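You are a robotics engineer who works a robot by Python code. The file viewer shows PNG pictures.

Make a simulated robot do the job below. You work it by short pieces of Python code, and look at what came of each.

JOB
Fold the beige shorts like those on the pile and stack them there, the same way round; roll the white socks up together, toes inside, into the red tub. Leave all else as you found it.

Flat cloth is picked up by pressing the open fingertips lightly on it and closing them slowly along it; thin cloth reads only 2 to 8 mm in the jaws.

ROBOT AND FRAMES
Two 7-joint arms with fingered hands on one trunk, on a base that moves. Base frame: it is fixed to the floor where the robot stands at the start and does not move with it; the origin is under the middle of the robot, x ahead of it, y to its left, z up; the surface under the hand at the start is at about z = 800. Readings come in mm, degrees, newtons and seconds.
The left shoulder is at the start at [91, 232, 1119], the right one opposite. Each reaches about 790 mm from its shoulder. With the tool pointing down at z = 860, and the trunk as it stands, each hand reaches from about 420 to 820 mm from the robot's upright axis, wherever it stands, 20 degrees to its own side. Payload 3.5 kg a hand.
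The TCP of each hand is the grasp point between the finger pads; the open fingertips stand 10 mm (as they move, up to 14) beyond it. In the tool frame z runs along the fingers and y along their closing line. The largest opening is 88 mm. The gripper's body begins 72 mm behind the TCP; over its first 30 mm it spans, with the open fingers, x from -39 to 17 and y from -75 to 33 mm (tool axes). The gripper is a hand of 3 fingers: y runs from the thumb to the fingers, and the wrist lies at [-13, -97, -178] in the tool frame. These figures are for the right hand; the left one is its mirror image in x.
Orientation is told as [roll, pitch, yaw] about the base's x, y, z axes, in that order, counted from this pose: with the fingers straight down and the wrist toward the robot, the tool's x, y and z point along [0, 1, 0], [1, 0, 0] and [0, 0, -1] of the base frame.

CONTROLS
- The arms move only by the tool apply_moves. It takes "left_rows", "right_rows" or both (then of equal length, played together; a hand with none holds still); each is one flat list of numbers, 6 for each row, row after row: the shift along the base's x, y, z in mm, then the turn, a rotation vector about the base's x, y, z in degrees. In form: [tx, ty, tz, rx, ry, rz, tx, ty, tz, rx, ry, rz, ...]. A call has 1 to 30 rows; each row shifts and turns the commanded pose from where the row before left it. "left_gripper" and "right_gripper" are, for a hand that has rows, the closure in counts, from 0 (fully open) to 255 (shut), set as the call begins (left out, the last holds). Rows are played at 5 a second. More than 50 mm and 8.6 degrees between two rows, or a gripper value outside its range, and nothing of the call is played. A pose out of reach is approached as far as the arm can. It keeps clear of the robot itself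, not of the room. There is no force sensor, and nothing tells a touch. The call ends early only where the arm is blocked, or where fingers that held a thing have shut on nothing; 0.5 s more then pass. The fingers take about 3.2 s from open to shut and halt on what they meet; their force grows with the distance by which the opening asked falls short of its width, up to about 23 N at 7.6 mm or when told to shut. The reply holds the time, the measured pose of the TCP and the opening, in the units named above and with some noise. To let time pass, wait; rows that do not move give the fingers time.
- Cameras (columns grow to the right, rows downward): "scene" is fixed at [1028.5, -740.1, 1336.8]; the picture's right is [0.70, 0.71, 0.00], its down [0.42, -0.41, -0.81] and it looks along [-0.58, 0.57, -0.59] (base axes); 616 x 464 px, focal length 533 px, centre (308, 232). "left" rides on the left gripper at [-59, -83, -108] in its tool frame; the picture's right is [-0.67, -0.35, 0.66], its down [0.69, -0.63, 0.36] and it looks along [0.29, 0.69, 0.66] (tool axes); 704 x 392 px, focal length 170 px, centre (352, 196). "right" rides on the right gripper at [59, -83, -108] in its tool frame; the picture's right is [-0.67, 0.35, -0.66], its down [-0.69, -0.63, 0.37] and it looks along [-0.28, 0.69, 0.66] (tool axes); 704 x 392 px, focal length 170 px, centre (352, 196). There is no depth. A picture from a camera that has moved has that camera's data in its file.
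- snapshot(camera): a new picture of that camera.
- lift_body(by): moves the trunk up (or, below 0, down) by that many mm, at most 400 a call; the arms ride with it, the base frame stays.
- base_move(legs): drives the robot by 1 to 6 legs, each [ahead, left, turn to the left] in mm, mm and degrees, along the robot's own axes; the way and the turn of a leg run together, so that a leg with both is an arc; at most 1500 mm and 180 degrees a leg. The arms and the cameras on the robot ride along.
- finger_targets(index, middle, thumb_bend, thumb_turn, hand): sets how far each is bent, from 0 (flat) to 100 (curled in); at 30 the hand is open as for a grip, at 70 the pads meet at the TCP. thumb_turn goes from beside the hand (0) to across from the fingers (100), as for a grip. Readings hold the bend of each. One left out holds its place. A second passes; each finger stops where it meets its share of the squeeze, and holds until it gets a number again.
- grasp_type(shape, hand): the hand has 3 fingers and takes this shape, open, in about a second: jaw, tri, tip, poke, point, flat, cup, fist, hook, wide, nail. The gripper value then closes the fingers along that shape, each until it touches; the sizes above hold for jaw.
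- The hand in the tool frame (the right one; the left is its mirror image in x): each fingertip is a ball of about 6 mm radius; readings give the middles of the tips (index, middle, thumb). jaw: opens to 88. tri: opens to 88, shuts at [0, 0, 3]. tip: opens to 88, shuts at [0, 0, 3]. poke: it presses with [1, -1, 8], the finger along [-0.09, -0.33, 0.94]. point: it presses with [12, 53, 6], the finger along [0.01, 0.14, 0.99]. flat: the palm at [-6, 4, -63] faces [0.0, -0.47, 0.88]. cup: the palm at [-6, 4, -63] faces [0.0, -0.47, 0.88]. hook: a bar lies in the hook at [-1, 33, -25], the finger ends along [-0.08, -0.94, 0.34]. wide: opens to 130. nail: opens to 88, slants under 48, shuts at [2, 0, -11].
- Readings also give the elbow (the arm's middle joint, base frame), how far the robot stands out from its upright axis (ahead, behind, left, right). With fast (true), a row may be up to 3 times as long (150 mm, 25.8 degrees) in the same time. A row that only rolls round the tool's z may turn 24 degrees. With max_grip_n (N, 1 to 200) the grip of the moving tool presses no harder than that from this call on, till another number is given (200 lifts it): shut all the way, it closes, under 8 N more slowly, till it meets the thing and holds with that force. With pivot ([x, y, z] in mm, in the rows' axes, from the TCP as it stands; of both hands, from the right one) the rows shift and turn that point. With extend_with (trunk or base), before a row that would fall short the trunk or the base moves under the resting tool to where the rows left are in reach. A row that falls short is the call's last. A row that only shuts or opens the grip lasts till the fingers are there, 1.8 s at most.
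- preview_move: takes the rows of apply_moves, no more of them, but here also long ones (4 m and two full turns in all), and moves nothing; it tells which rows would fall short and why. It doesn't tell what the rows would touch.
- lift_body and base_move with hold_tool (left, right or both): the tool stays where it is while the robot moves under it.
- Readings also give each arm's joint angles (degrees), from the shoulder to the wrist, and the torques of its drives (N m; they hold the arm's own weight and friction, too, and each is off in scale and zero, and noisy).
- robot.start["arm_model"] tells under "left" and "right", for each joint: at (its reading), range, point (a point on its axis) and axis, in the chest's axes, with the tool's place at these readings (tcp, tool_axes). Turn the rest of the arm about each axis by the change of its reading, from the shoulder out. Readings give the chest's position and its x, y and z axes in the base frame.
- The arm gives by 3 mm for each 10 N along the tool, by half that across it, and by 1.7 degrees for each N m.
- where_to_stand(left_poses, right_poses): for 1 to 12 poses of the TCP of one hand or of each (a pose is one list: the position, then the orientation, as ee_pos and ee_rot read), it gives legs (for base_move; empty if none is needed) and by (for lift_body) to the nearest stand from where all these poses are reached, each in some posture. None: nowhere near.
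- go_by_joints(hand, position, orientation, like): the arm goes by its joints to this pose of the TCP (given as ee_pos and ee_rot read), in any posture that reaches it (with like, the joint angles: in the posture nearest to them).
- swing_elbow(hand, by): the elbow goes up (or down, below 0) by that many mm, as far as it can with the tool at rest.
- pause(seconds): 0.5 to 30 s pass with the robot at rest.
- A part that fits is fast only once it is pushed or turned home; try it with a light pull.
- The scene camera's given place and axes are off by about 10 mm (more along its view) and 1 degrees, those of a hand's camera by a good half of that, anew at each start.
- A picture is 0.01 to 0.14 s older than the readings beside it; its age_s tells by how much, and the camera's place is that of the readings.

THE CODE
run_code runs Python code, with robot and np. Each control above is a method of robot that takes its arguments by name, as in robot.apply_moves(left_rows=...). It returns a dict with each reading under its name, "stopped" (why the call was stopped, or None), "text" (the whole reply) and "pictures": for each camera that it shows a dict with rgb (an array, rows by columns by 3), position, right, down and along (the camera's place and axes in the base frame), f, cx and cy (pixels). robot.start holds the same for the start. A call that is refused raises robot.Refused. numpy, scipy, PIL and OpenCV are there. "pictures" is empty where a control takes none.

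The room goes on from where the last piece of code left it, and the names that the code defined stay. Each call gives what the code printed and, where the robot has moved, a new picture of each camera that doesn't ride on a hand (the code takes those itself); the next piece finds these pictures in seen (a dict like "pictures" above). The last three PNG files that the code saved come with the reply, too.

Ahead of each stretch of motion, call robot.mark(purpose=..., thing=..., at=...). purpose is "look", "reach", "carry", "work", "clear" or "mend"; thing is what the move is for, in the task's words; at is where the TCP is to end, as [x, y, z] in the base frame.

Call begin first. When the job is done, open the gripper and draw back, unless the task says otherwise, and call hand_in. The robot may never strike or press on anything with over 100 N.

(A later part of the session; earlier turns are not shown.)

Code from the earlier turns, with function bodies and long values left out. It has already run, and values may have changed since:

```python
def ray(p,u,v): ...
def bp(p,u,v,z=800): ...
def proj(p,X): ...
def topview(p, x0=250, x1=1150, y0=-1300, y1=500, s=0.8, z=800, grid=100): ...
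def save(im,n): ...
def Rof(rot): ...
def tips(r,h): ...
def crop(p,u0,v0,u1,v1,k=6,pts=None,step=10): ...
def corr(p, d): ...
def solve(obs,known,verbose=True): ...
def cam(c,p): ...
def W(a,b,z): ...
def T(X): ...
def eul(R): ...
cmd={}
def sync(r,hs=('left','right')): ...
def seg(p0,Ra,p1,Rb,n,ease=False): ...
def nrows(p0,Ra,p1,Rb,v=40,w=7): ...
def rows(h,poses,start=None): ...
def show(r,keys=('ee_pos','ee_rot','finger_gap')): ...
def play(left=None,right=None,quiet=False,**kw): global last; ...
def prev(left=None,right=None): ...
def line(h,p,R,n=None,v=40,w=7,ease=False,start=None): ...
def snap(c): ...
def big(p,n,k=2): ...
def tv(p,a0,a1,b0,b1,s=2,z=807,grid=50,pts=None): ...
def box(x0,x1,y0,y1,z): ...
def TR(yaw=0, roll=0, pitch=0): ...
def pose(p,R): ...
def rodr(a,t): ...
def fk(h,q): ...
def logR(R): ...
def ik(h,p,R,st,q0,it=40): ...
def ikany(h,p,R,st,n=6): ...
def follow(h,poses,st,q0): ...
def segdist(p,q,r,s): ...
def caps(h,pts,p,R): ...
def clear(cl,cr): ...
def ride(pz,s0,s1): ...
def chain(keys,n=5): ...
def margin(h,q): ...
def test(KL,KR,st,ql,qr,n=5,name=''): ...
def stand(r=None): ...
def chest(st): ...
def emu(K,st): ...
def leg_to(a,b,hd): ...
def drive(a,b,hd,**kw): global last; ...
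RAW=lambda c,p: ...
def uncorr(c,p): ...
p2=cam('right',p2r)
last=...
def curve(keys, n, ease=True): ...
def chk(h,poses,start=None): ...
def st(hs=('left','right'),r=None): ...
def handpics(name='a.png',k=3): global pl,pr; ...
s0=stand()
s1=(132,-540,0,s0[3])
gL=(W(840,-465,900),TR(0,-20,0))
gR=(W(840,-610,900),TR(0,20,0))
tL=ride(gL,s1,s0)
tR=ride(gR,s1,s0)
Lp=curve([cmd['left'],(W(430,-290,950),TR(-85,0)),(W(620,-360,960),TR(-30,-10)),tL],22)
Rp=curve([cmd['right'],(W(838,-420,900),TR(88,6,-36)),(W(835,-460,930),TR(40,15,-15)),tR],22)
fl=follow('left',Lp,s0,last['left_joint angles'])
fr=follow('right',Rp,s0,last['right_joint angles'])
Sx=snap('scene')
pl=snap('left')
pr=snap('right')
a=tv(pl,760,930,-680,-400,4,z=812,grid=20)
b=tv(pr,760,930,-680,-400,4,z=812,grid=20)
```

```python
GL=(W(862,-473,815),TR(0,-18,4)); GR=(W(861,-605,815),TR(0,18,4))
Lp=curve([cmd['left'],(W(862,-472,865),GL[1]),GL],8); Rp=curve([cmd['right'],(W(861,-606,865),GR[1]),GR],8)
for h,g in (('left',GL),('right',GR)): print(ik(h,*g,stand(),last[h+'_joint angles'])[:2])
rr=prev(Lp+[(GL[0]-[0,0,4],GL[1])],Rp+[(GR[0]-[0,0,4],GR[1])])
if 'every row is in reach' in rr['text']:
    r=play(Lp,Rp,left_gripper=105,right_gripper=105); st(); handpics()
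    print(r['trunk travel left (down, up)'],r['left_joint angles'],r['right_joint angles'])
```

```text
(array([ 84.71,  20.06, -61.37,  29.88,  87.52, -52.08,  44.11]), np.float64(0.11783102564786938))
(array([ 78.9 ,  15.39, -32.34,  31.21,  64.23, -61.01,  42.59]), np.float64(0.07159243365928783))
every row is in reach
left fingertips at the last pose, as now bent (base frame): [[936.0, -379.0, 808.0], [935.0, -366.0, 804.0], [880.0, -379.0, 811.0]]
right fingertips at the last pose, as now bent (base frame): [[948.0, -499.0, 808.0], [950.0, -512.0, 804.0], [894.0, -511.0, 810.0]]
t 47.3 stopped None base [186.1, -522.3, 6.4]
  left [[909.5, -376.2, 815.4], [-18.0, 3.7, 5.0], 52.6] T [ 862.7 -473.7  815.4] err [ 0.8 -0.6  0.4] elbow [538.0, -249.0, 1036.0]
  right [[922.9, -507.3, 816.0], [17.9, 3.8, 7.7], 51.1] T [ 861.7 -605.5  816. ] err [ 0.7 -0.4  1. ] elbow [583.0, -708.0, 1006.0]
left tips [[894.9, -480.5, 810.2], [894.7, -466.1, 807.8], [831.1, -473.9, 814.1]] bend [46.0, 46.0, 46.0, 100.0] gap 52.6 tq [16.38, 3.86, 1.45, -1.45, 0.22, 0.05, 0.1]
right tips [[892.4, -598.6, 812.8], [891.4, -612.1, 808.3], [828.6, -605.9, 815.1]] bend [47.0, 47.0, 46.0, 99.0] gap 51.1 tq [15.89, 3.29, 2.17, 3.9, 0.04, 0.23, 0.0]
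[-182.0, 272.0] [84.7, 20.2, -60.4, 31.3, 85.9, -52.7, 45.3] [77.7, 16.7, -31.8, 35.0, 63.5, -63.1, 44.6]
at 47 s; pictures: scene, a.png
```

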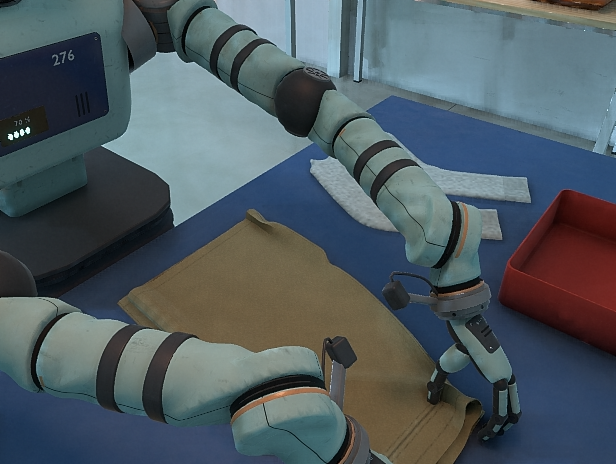

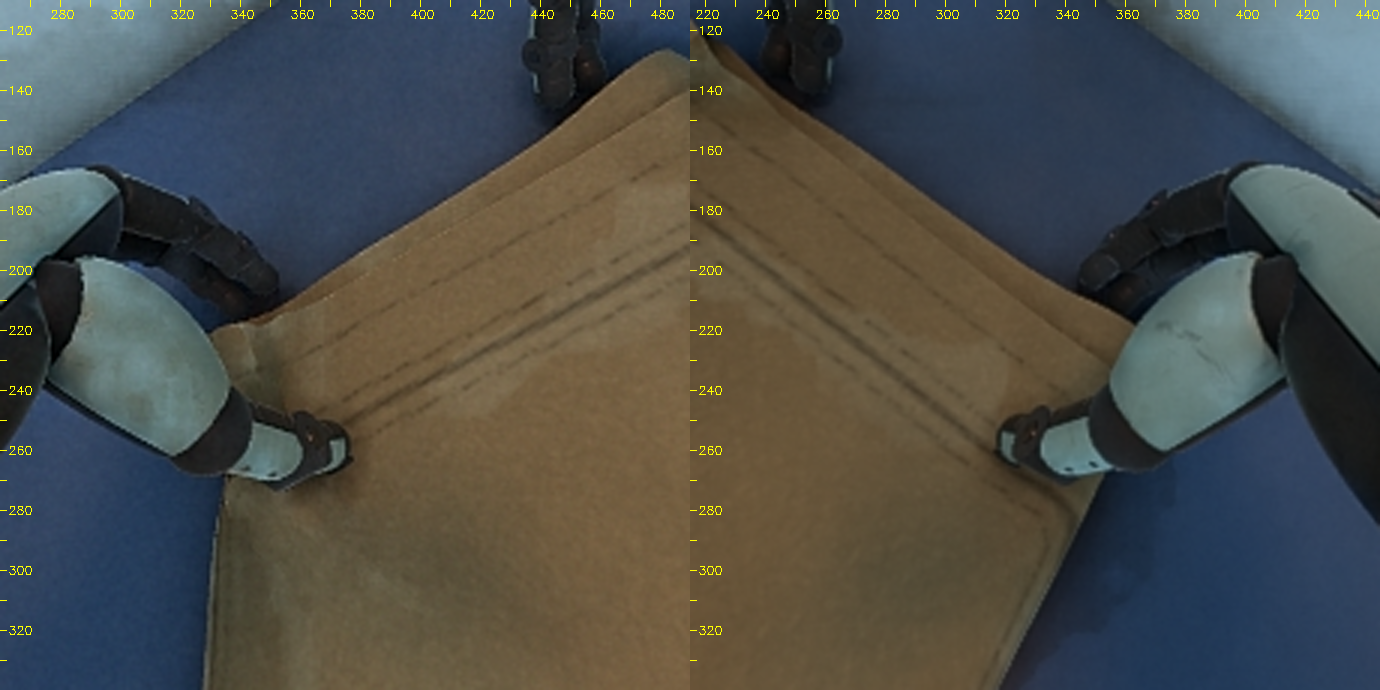

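```python
robot.mark(purpose='work',thing='pinch the waistband of the beige shorts',at=[float(x) for x in W(845,-473,811)])
r=play(line('left',W(861,-473,811.5),GL[1],n=2),line('right',W(861,-605,811.5),GR[1],n=2)); st()
Lp=line('left',W(844,-473,810),GL[1],n=8); Rp=line('right',W(844,-605,810),GR[1],n=8)
r=play(Lp+[Lp[-1]]*2,Rp+[Rp[-1]]*2,left_gripper=255,right_gripper=255); st(); handpics()
Sx=snap('scene'); save(crop(Sx,380,330,540,464,7),'c.png')
```

```text
t 48.0 stopped None base [186.1, -522.3, 6.4]
  left [[909.1, -376.3, 814.9], [-18.0, 3.4, 5.0], 52.8] T [ 862.3 -473.8  814.9] err [ 1.4 -0.6  3.4] elbow [538.0, -251.0, 1035.0]
  right [[923.1, -507.5, 815.0], [17.9, 3.4, 7.6], 51.6] T [ 861.8 -605.7  815. ] err [ 0.9 -0.6  3.5] elbow [583.0, -706.0, 1007.0]
left tips [[894.5, -480.6, 809.9], [894.3, -466.1, 807.4], [830.7, -473.9, 813.5]] bend [46.0, 46.0, 46.0, 100.0] gap 52.8 tq [13.81, 2.36, 0.85, -1.36, 0.35, -0.29, 0.02]
right tips [[892.6, -598.9, 812.0], [891.6, -612.4, 807.5], [828.8, -606.1, 813.8]] bend [47.0, 47.0, 46.0, 100.0] gap 51.6 tq [13.12, 2.1, 1.55, 2.16, 0.03, -0.35, -0.02]
t 50.6 stopped None base [186.1, -522.2, 6.4]
  left [[891.6, -378.6, 814.6], [-18.1, 3.5, 5.0], 4.8] T [ 844.7 -474.2  814.6] err [ 0.8 -1.1  4.6] elbow [531.0, -217.0, 1029.0]
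  right [[905.4, -509.1, 814.7], [18.0, 3.6, 7.7], 6.0] T [ 844.1 -605.4  814.7] err [ 0.1 -0.4  4.7] elbow [577.0, -730.0, 985.0]
left tips [[847.5, -481.3, 812.6], [860.7, -467.4, 807.2], [830.6, -475.4, 811.9]] bend [69.0, 60.0, 67.0, 100.0] gap 4.8 tq [10.76, 2.89, -0.12, -1.98, 0.21, -1.06, -0.06]
right tips [[845.4, -599.3, 812.7], [857.0, -612.0, 807.2], [829.1, -604.6, 812.4]] bend [70.0, 63.0, 66.0, 100.0] gap 6.0 tq [10.78, 1.97, 1.02, 1.3, -0.1, -0.9, -0.14]
at 51 s; pictures: scene, a.png, c.png
```

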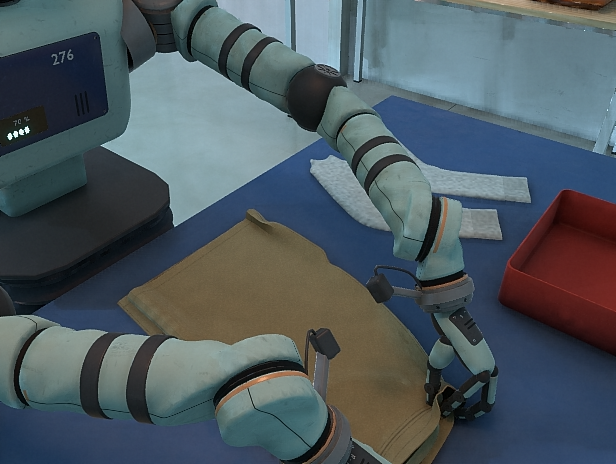

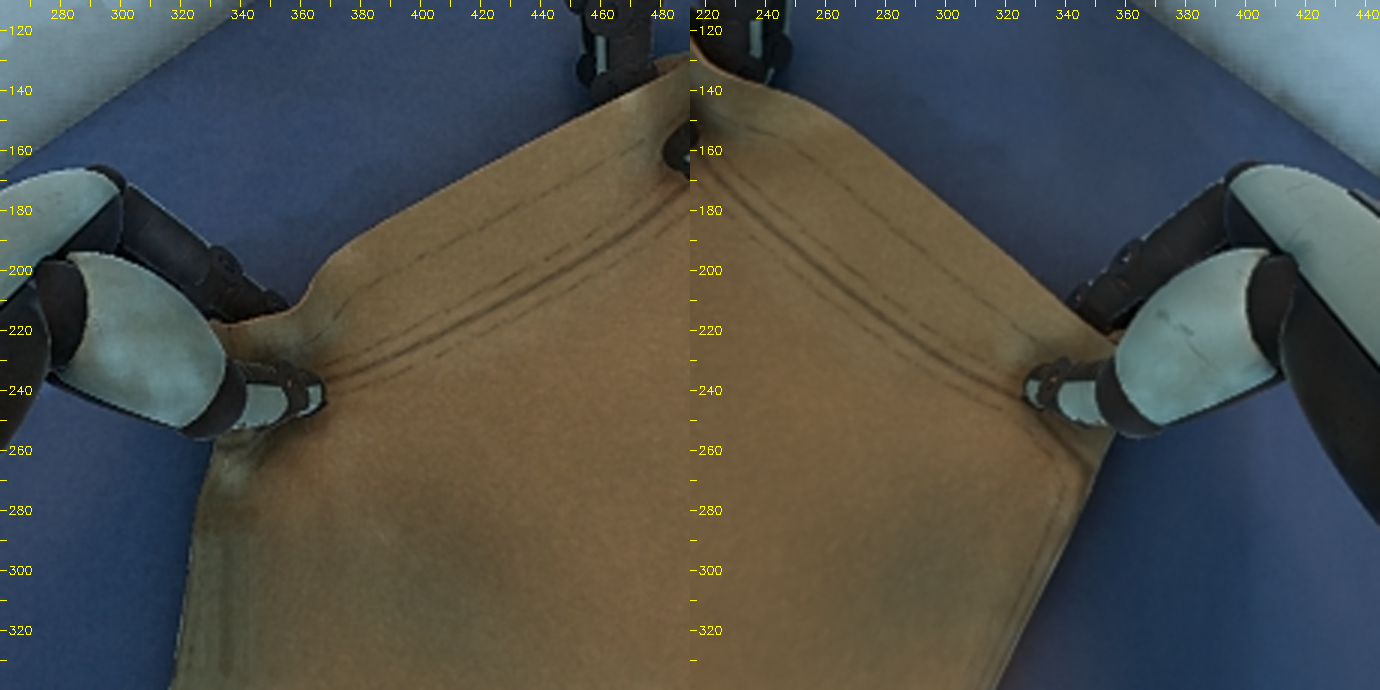

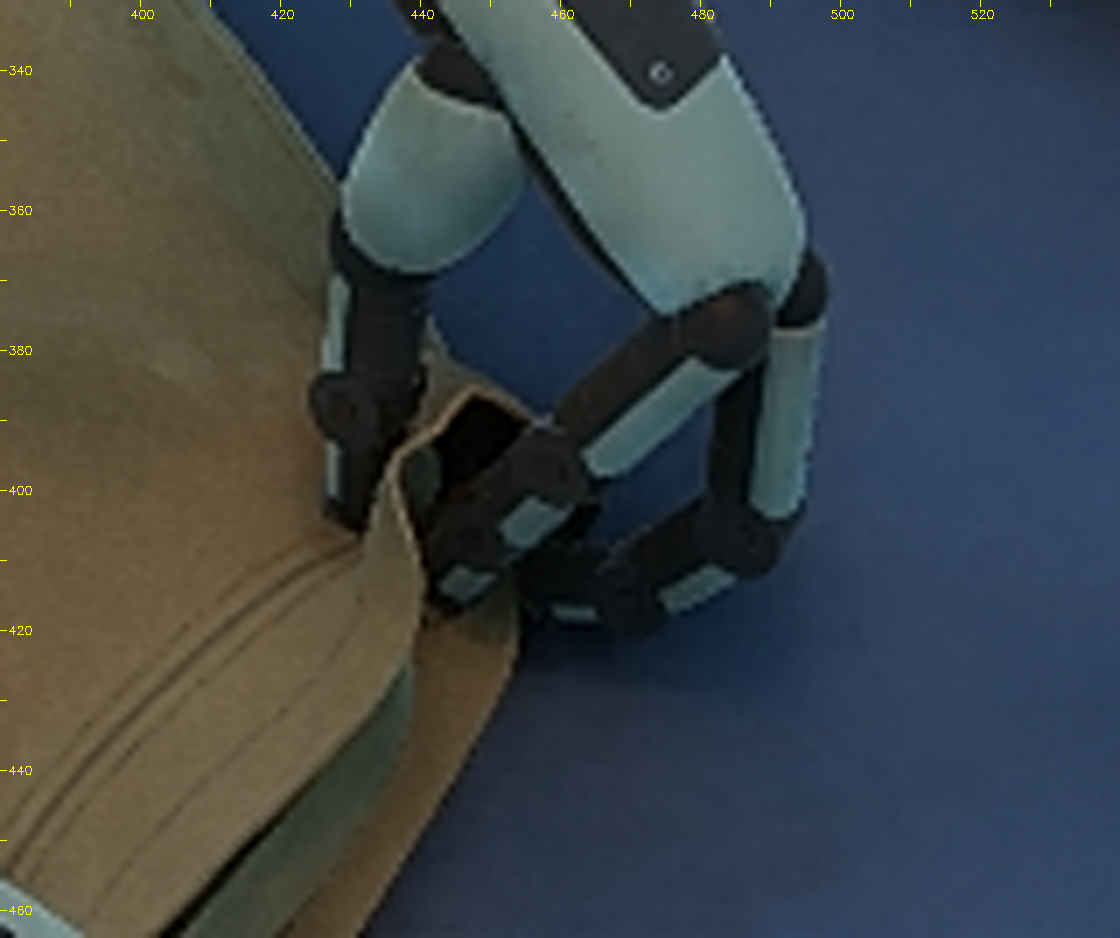

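```python
robot.mark(purpose='work',thing='fold the waist of the beige shorts over the legs',at=[float(x) for x in W(390,-470,835)])
r=play(line('left',W(843,-473,814.5),GL[1],n=4),line('right',W(843,-605,814.5),GR[1],n=4),quiet=True); st()
r=play(line('left',W(832,-473,855),TR(0,-18,2),n=4),line('right',W(832,-605,855),TR(0,18,2),n=4)); st(); handpics()
Sx=snap('scene'); save(crop(Sx,340,300,540,464,6),'c.png')
```

```text
left tips [[843.3, -481.5, 815.5], [849.8, -468.1, 811.3], [832.7, -474.0, 815.0]] bend [70.0, 70.0, 67.0, 100.0] gap 0.0 tq [15.33, 4.35, 1.8, -2.63, -0.24, -0.41, -0.09]
right tips [[843.5, -599.4, 813.9], [849.2, -611.6, 809.7], [830.4, -603.8, 813.5]] bend [70.0, 70.0, 67.0, 100.0] gap 0.0 tq [14.44, 3.91, 2.63, 2.97, -0.26, -0.13, -0.1]
t 53.6 stopped None base [186.0, -522.2, 6.4]
  left [[878.7, -379.4, 855.4], [-17.8, 2.0, 5.6], 0.0] T [ 831.8 -473.5  855.4] err [-0.2 -0.6  0.4] elbow [527.0, -182.0, 1050.0]
  right [[893.6, -510.5, 855.1], [17.9, 2.0, 7.0], 0.0] T [ 832.2 -605.5  855.1] err [ 0.2 -0.5  0.1] elbow [575.0, -753.0, 982.0]
left tips [[831.9, -480.5, 854.8], [838.9, -466.2, 849.7], [822.7, -471.8, 853.2]] bend [70.0, 69.0, 68.0, 100.0] gap 0.0 tq [17.11, 5.8, 3.96, -2.55, -0.14, -0.08, 0.03]
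right tips [[834.4, -600.2, 854.0], [836.6, -612.2, 849.6], [819.8, -604.2, 852.6]] bend [70.0, 70.0, 68.0, 100.0] gap 0.0 tq [16.53, 4.1, 4.1, 3.13, -0.32, 0.09, -0.12]
at 54 s; pictures: scene, a.png, c.png
```

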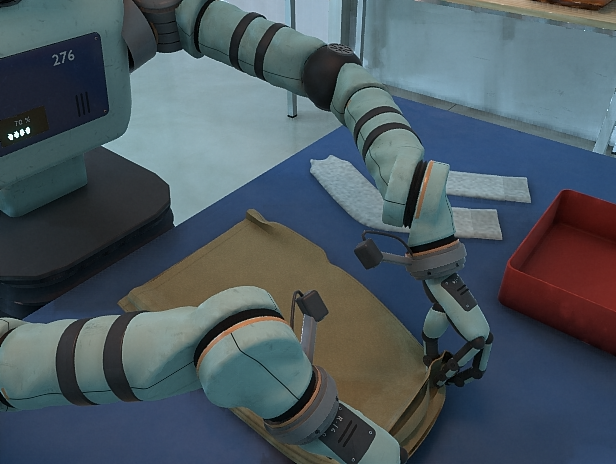

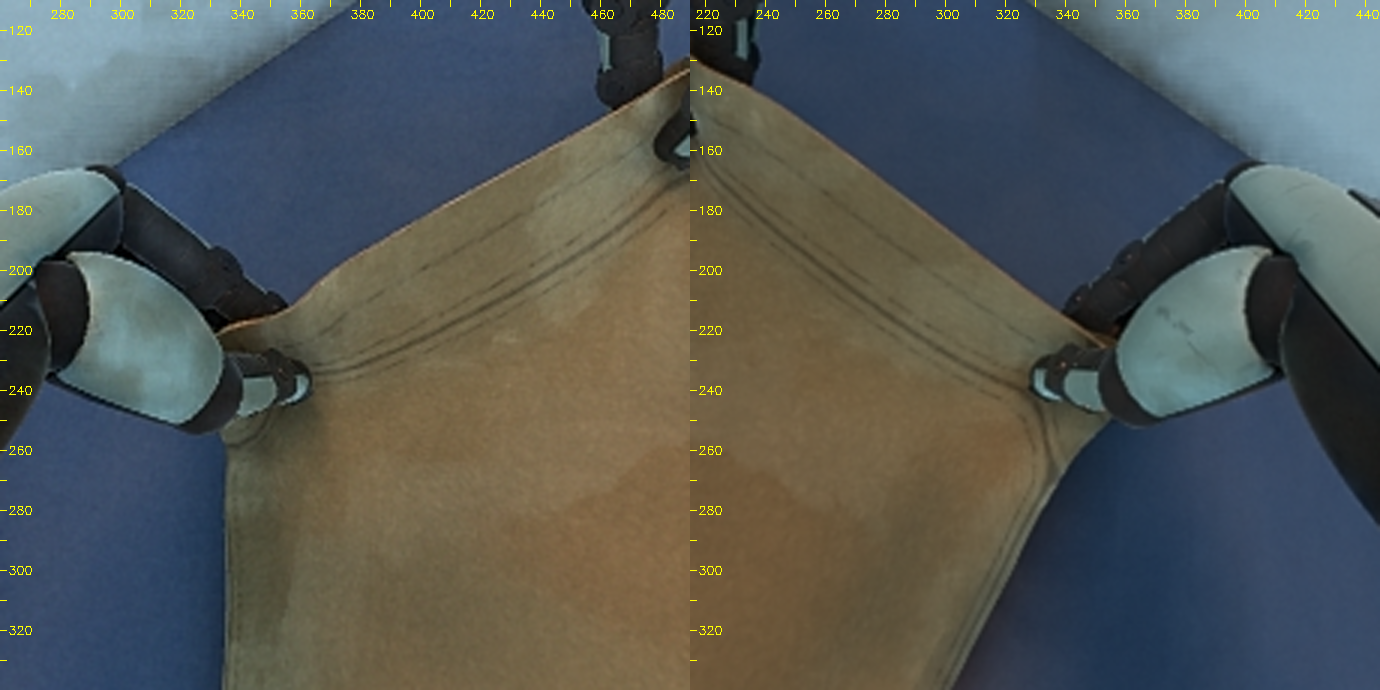

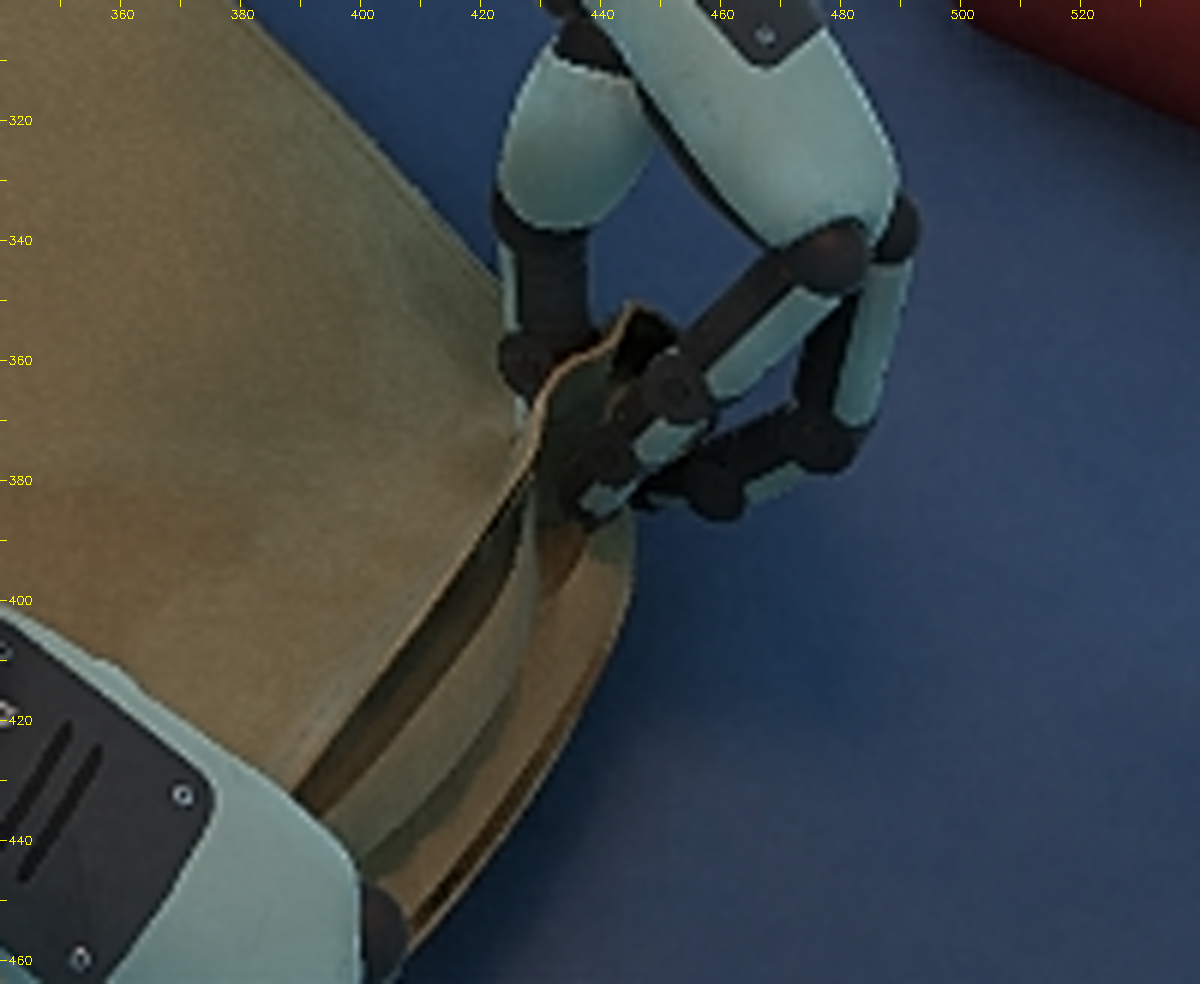

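```python
s0=stand(); s1=(-62,-540,0,s0[3])
UL=(W(712,-471,965),TR(0,-18,-8)); UR=(W(712,-603,965),TR(0,18,-8))
EL=(W(400,-467,835),TR(0,-18,-33)); ER=(W(400,-599,835),TR(0,18,-33))
Lp=curve([cmd['left'],(W(790,-472,925),TR(0,-18,-2)),UL],7); Rp=curve([cmd['right'],(W(790,-604,925),TR(0,18,-2)),UR],7)
rr=prev(Lp+emu([EL],s1),Rp+emu([ER],s1))
if 'every row is in reach' in rr['text']:
    r=play(Lp,Rp); st(); Sx=snap('scene'); save(crop(Sx,100,170,520,464,3),'c.png')
```

```text
every row is in reach
left fingertips at the last pose, as now bent (base frame): [[640.0, -404.0, 835.0], [643.0, -387.0, 834.0], [630.0, -399.0, 829.0]]
right fingertips at the last pose, as now bent (base frame): [[654.0, -524.0, 835.0], [658.0, -538.0, 832.0], [643.0, -527.0, 827.0]]
t 55.6 stopped None base [186.1, -522.2, 6.4]
  left [[759.6, -390.5, 965.1], [-18.1, -7.8, 9.0], 0.0] T [ 712.2 -471.5  965.1] err [ 0.2 -0.5  0.1] elbow [486.0, -94.0, 1100.0]
  right [[773.8, -521.4, 965.1], [18.3, -7.8, 3.8], 0.0] T [ 711.9 -603.2  965.1] err [-0.1 -0.2  0.1] elbow [559.0, -823.0, 969.0]
left tips [[712.8, -478.4, 964.6], [718.5, -463.5, 961.6], [704.2, -470.6, 961.9]] bend [70.0, 70.0, 69.0, 100.0] gap 0.0 tq [14.67, 4.1, 4.87, -3.03, -0.15, -0.16, 0.01]
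right tips [[714.6, -597.4, 964.1], [717.1, -612.1, 959.4], [701.8, -601.4, 961.1]] bend [70.0, 70.0, 68.0, 100.0] gap 0.0 tq [13.61, 3.3, 5.19, 2.08, -0.43, -0.19, -0.1]
at 56 s; pictures: scene, c.png
```

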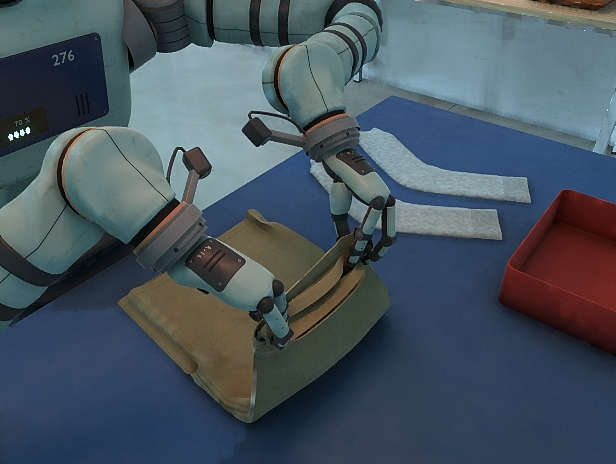

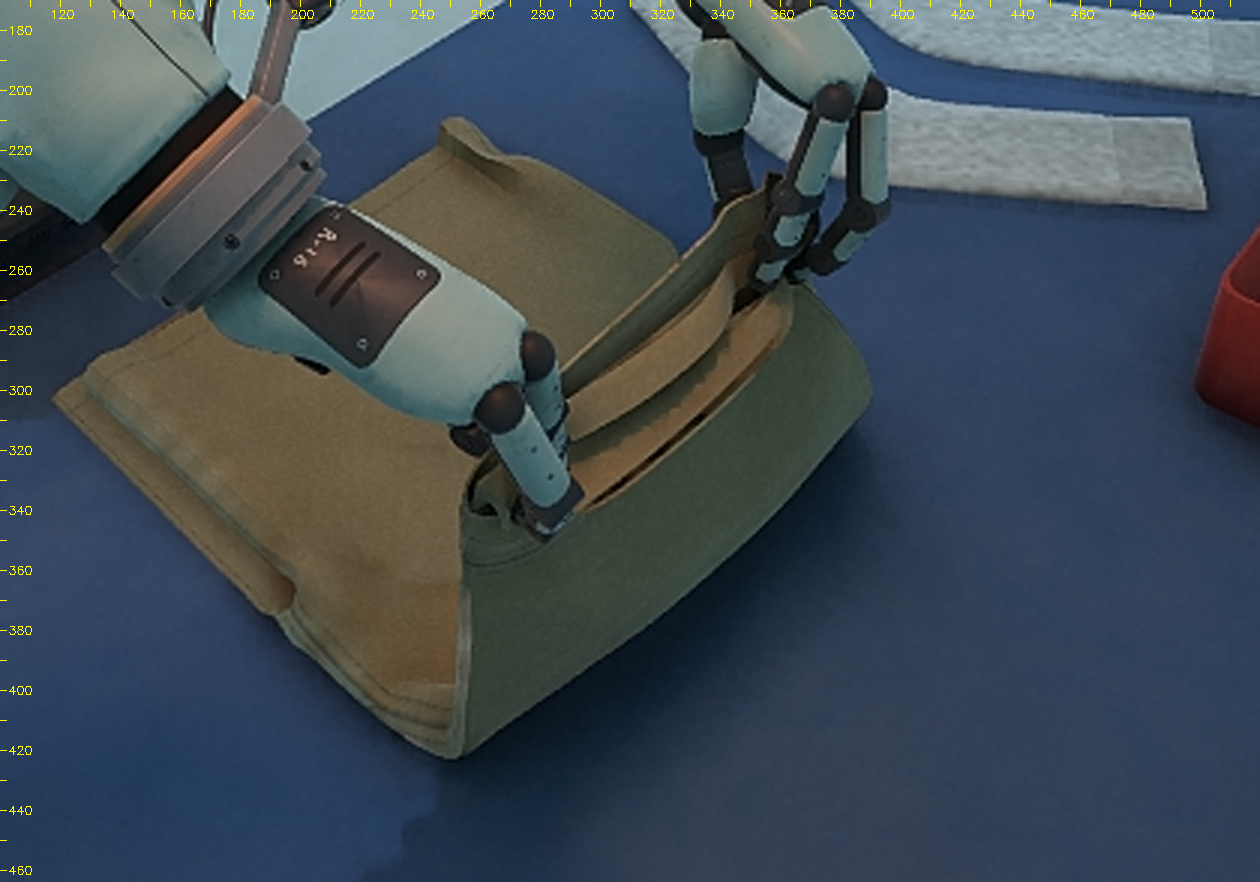

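```python
r=drive(-60,-540,0)
Sx=snap('scene'); save(crop(Sx,60,150,480,464,3),'b.png')
EL=(W(415,-467,842),TR(0,-18,-30)); ER=(W(415,-599,842),TR(0,18,-30))
Lp=curve([cmd['left'],(W(455,-469,925),TR(0,-18,-20)),EL],8); Rp=curve([cmd['right'],(W(455,-601,925),TR(0,18,-20)),ER],8)
rr=prev(Lp,Rp)
if 'every row is in reach' in rr['text']:
    r=play(Lp,Rp); st(); Sx=snap('scene'); save(crop(Sx,20,150,440,464,3),'c.png'); handpics()
```

```text
leg [-187.7   -0.4   -0.1]
t 58.4 stopped None base [-5.5, -545.6, 6.7]
  left [[571.2, -413.0, 965.6], [-18.2, -7.8, 8.9], 0.0] T [ 522.4 -473.2  965.6] err [0. 0. 0.] elbow [300.0, -116.0, 1100.0]
  right [[585.7, -543.0, 965.9], [18.3, -7.8, 3.9], 0.0] T [ 522.6 -604.   965.9] err [0. 0. 0.] elbow [372.0, -845.0, 969.0]
stand [ -65.3 -541.7    0.4   -1.4]
every row is in reach
left fingertips at the last pose, as now bent (base frame): [[468.0, -424.0, 841.0], [472.0, -409.0, 840.0], [460.0, -419.0, 834.0]]
right fingertips at the last pose, as now bent (base frame): [[481.0, -544.0, 840.0], [486.0, -559.0, 837.0], [472.0, -549.0, 833.0]]
t 61.0 stopped None base [-5.4, -545.6, 6.7]
  left [[464.8, -418.8, 841.8], [-20.6, -28.1, 16.3], 0.0] T [ 416.  -467.3  841.8] err [ 1.1 -0.2 -0.2] elbow [253.0, -109.0, 971.0]
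  right [[478.8, -549.4, 840.8], [20.5, -28.5, -3.6], 0.0] T [ 415.6 -598.6  840.8] err [ 0.6  0.4 -1.2] elbow [267.0, -889.0, 870.0]
left tips [[417.9, -473.2, 841.3], [422.9, -458.6, 839.7], [410.2, -465.7, 834.6]] bend [71.0, 69.0, 69.0, 100.0] gap 0.0 tq [10.78, 3.84, 3.5, -0.57, -0.23, -0.45, -0.02]
right tips [[417.6, -591.0, 840.6], [422.9, -606.6, 837.6], [409.1, -595.7, 833.6]] bend [71.0, 70.0, 69.0, 100.0] gap 0.0 tq [8.28, 2.54, 4.38, 3.67, -0.45, -0.4, -0.11]
at 61 s; pictures: scene, b.png, c.png, a.png
```

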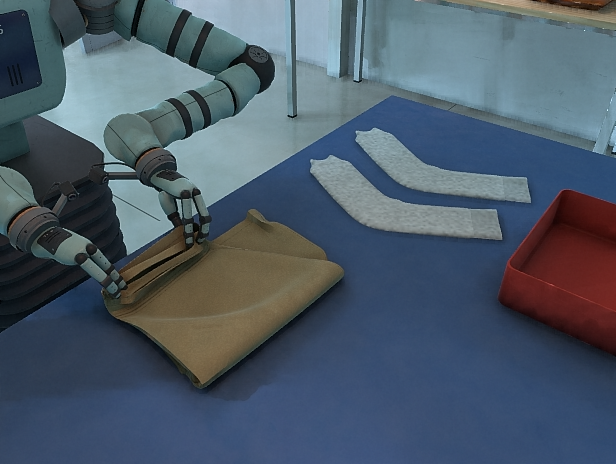

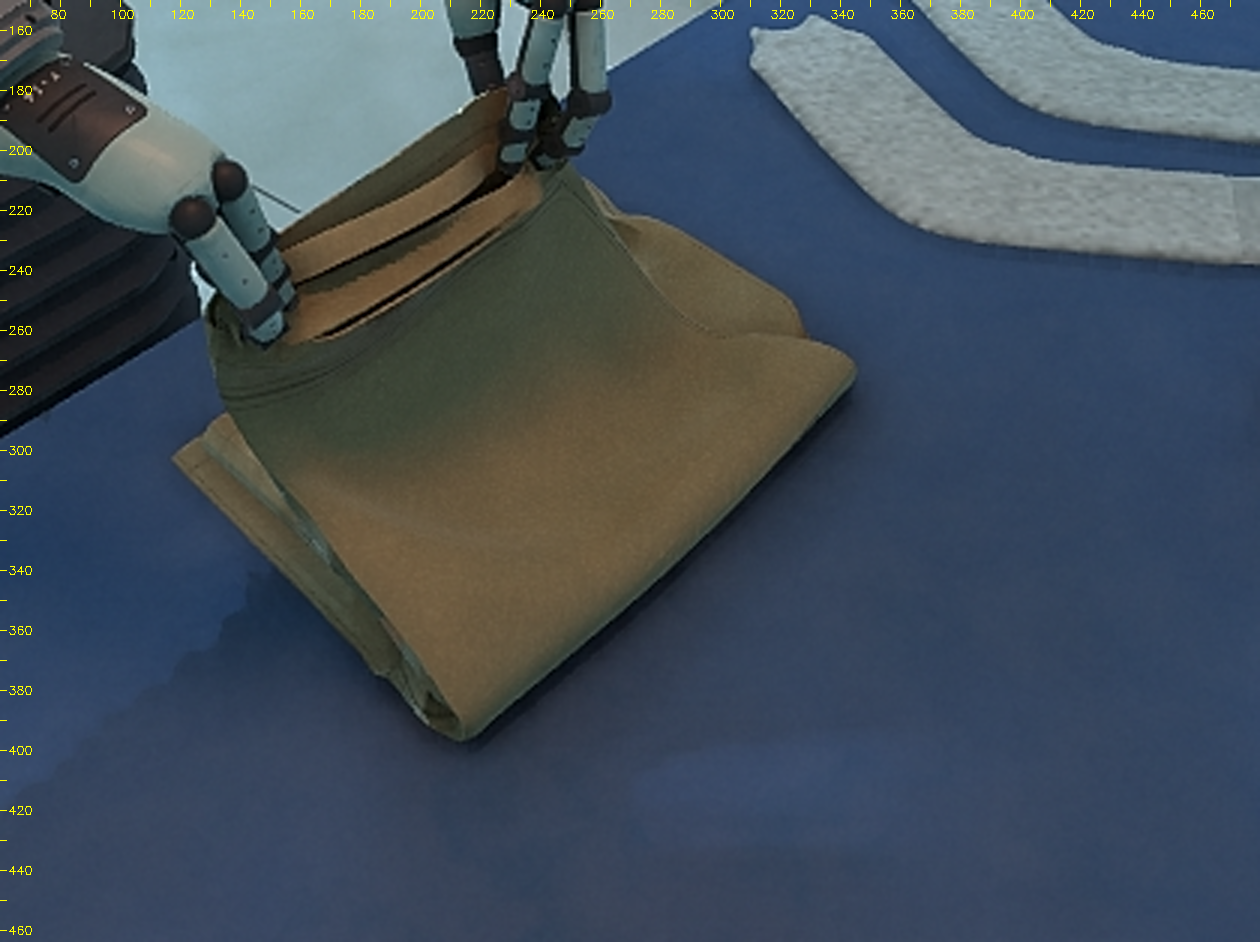

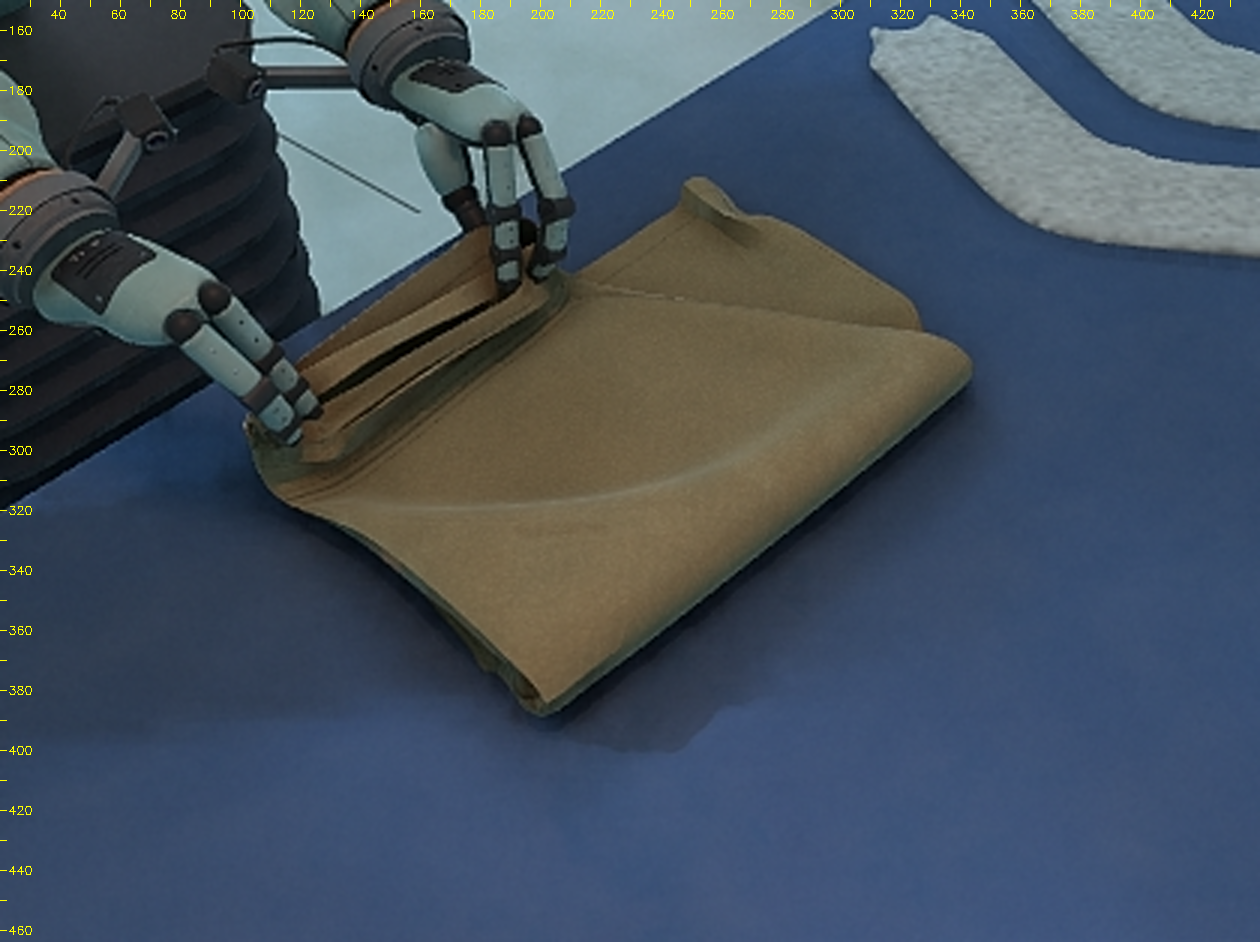

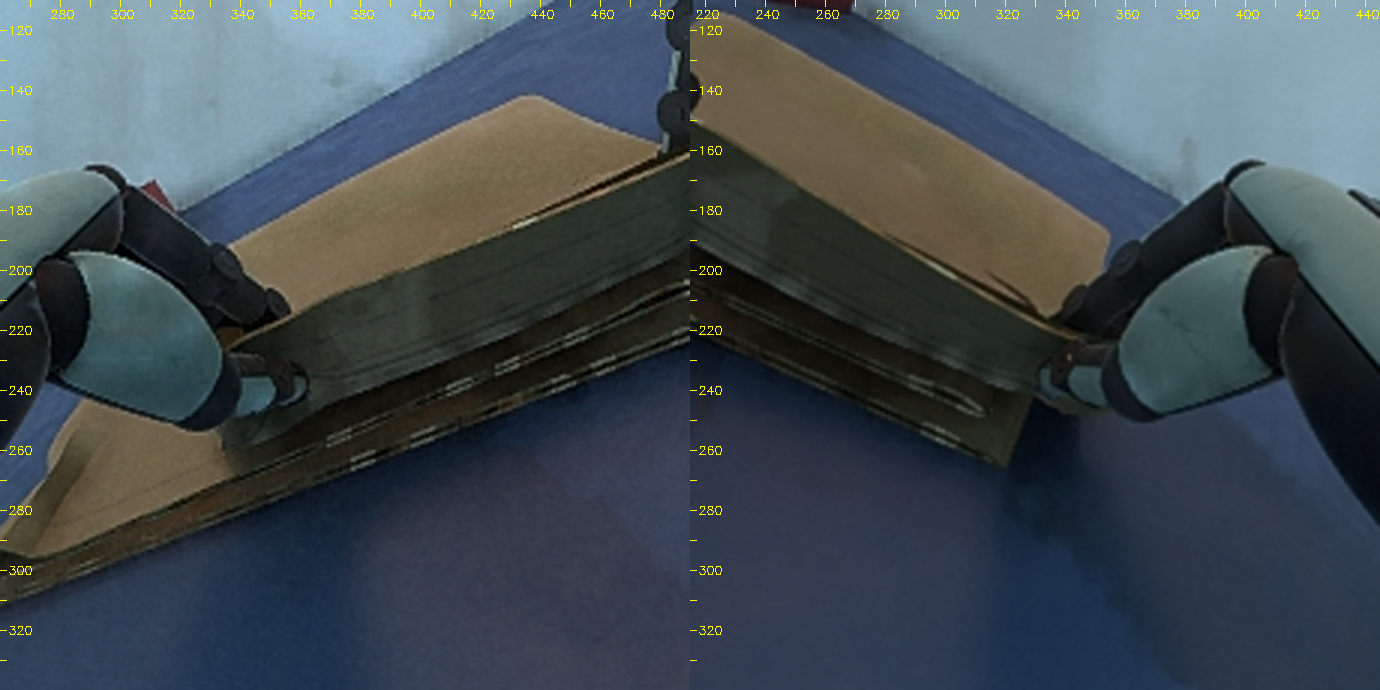

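```python
save(tv(Sx,300,700,-700,-270,2.6,z=812,grid=20),'a.png')
for u,v,z in [(201,388,806),(344,275,810),(202,384,820),(343,268,820)]: print(T(bp(Sx,u,v,z)))
save(tv(p2,480,860,-1340,-960,2.6,z=823,grid=20),'b.png')
```

```text
[ 602.57 -624.23  806.  ]
[ 622.5  -357.45  810.  ]
[ 608.43 -625.73  820.  ]
[ 618.57 -355.1   820.  ]
at 61 s; pictures: a.png, b.png
```

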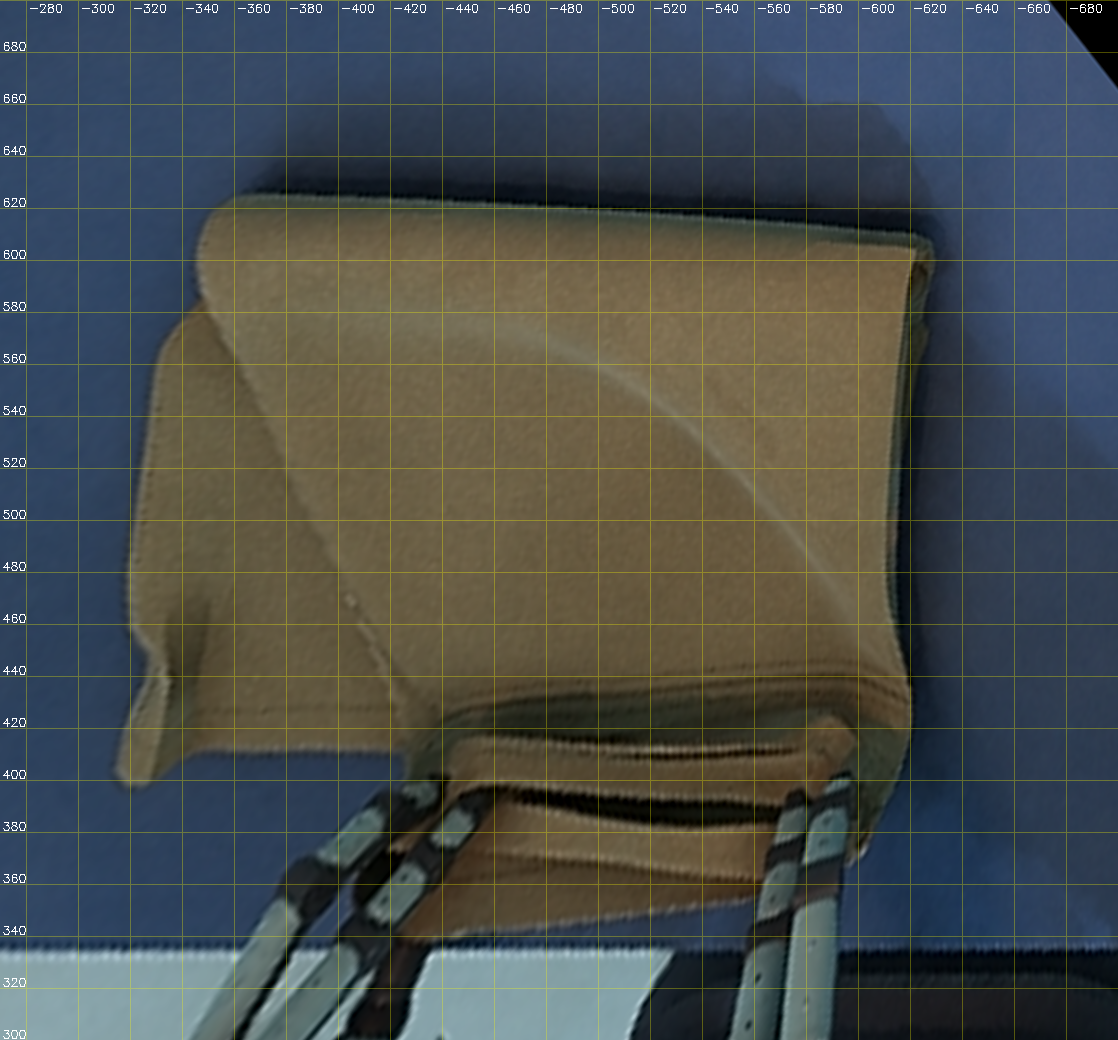

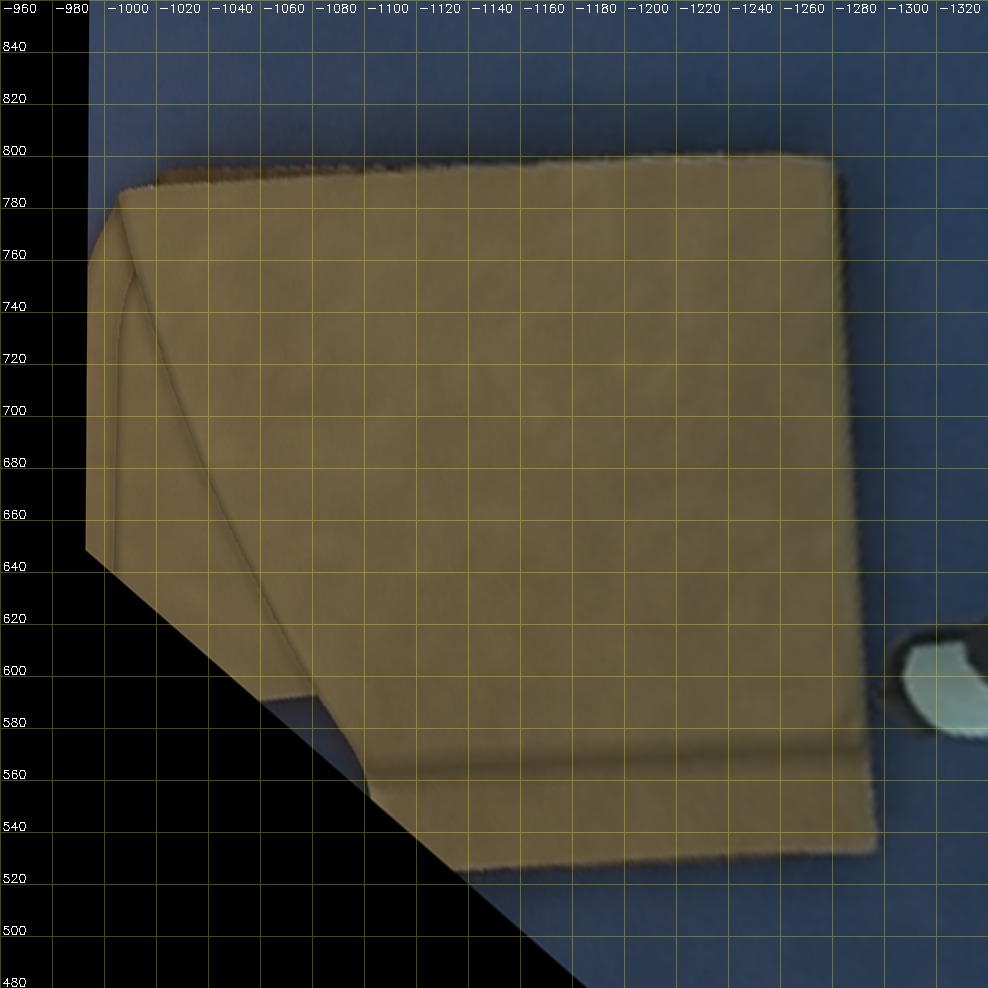

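```python
EL=(W(386,-473,832),TR(0,-18,-34)); ER=(W(394,-605,832),TR(0,18,-34))
Lp=line('left',*EL,n=4); Rp=line('right',*ER,n=4)
rr=prev(Lp,Rp)
if 'every row is in reach' in rr['text']:
    r=play(Lp,Rp); st(); Sx=snap('scene'); save(crop(Sx,20,150,440,464,3),'c.png'); save(tv(Sx,300,700,-700,-270,2.6,z=812,grid=20),'a.png')
```

```text
every row is in reach
left fingertips at the last pose, as now bent (base frame): [[440.0, -432.0, 831.0], [444.0, -418.0, 830.0], [432.0, -427.0, 824.0]]
right fingertips at the last pose, as now bent (base frame): [[461.0, -551.0, 831.0], [468.0, -566.0, 828.0], [453.0, -556.0, 823.0]]
t 62.3 stopped None base [-5.4, -545.6, 6.7]
  left [[436.7, -428.3, 831.4], [-21.2, -31.9, 18.0], 0.0] T [ 387.1 -473.6  831.4] err [ 1.1 -0.5 -0.6] elbow [241.0, -122.0, 940.0]
  right [[458.7, -557.1, 831.6], [21.3, -31.8, -5.5], 0.0] T [ 394.8 -604.1  831.6] err [ 0.7  1.  -0.4] elbow [246.0, -896.0, 860.0]
left tips [[388.9, -480.5, 831.1], [395.5, -464.3, 830.6], [381.9, -472.7, 823.9]] bend [71.0, 69.0, 70.0, 100.0] gap 0.0 tq [9.37, 3.37, 2.85, 0.5, -0.17, -0.43, -0.03]
right tips [[395.4, -598.7, 831.1], [402.1, -612.2, 828.8], [388.0, -602.6, 823.5]] bend [71.0, 70.0, 70.0, 100.0] gap 0.0 tq [6.09, 2.52, 3.55, 3.65, -0.65, -0.41, -0.05]
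at 63 s; pictures: scene, c.png, a.png
```

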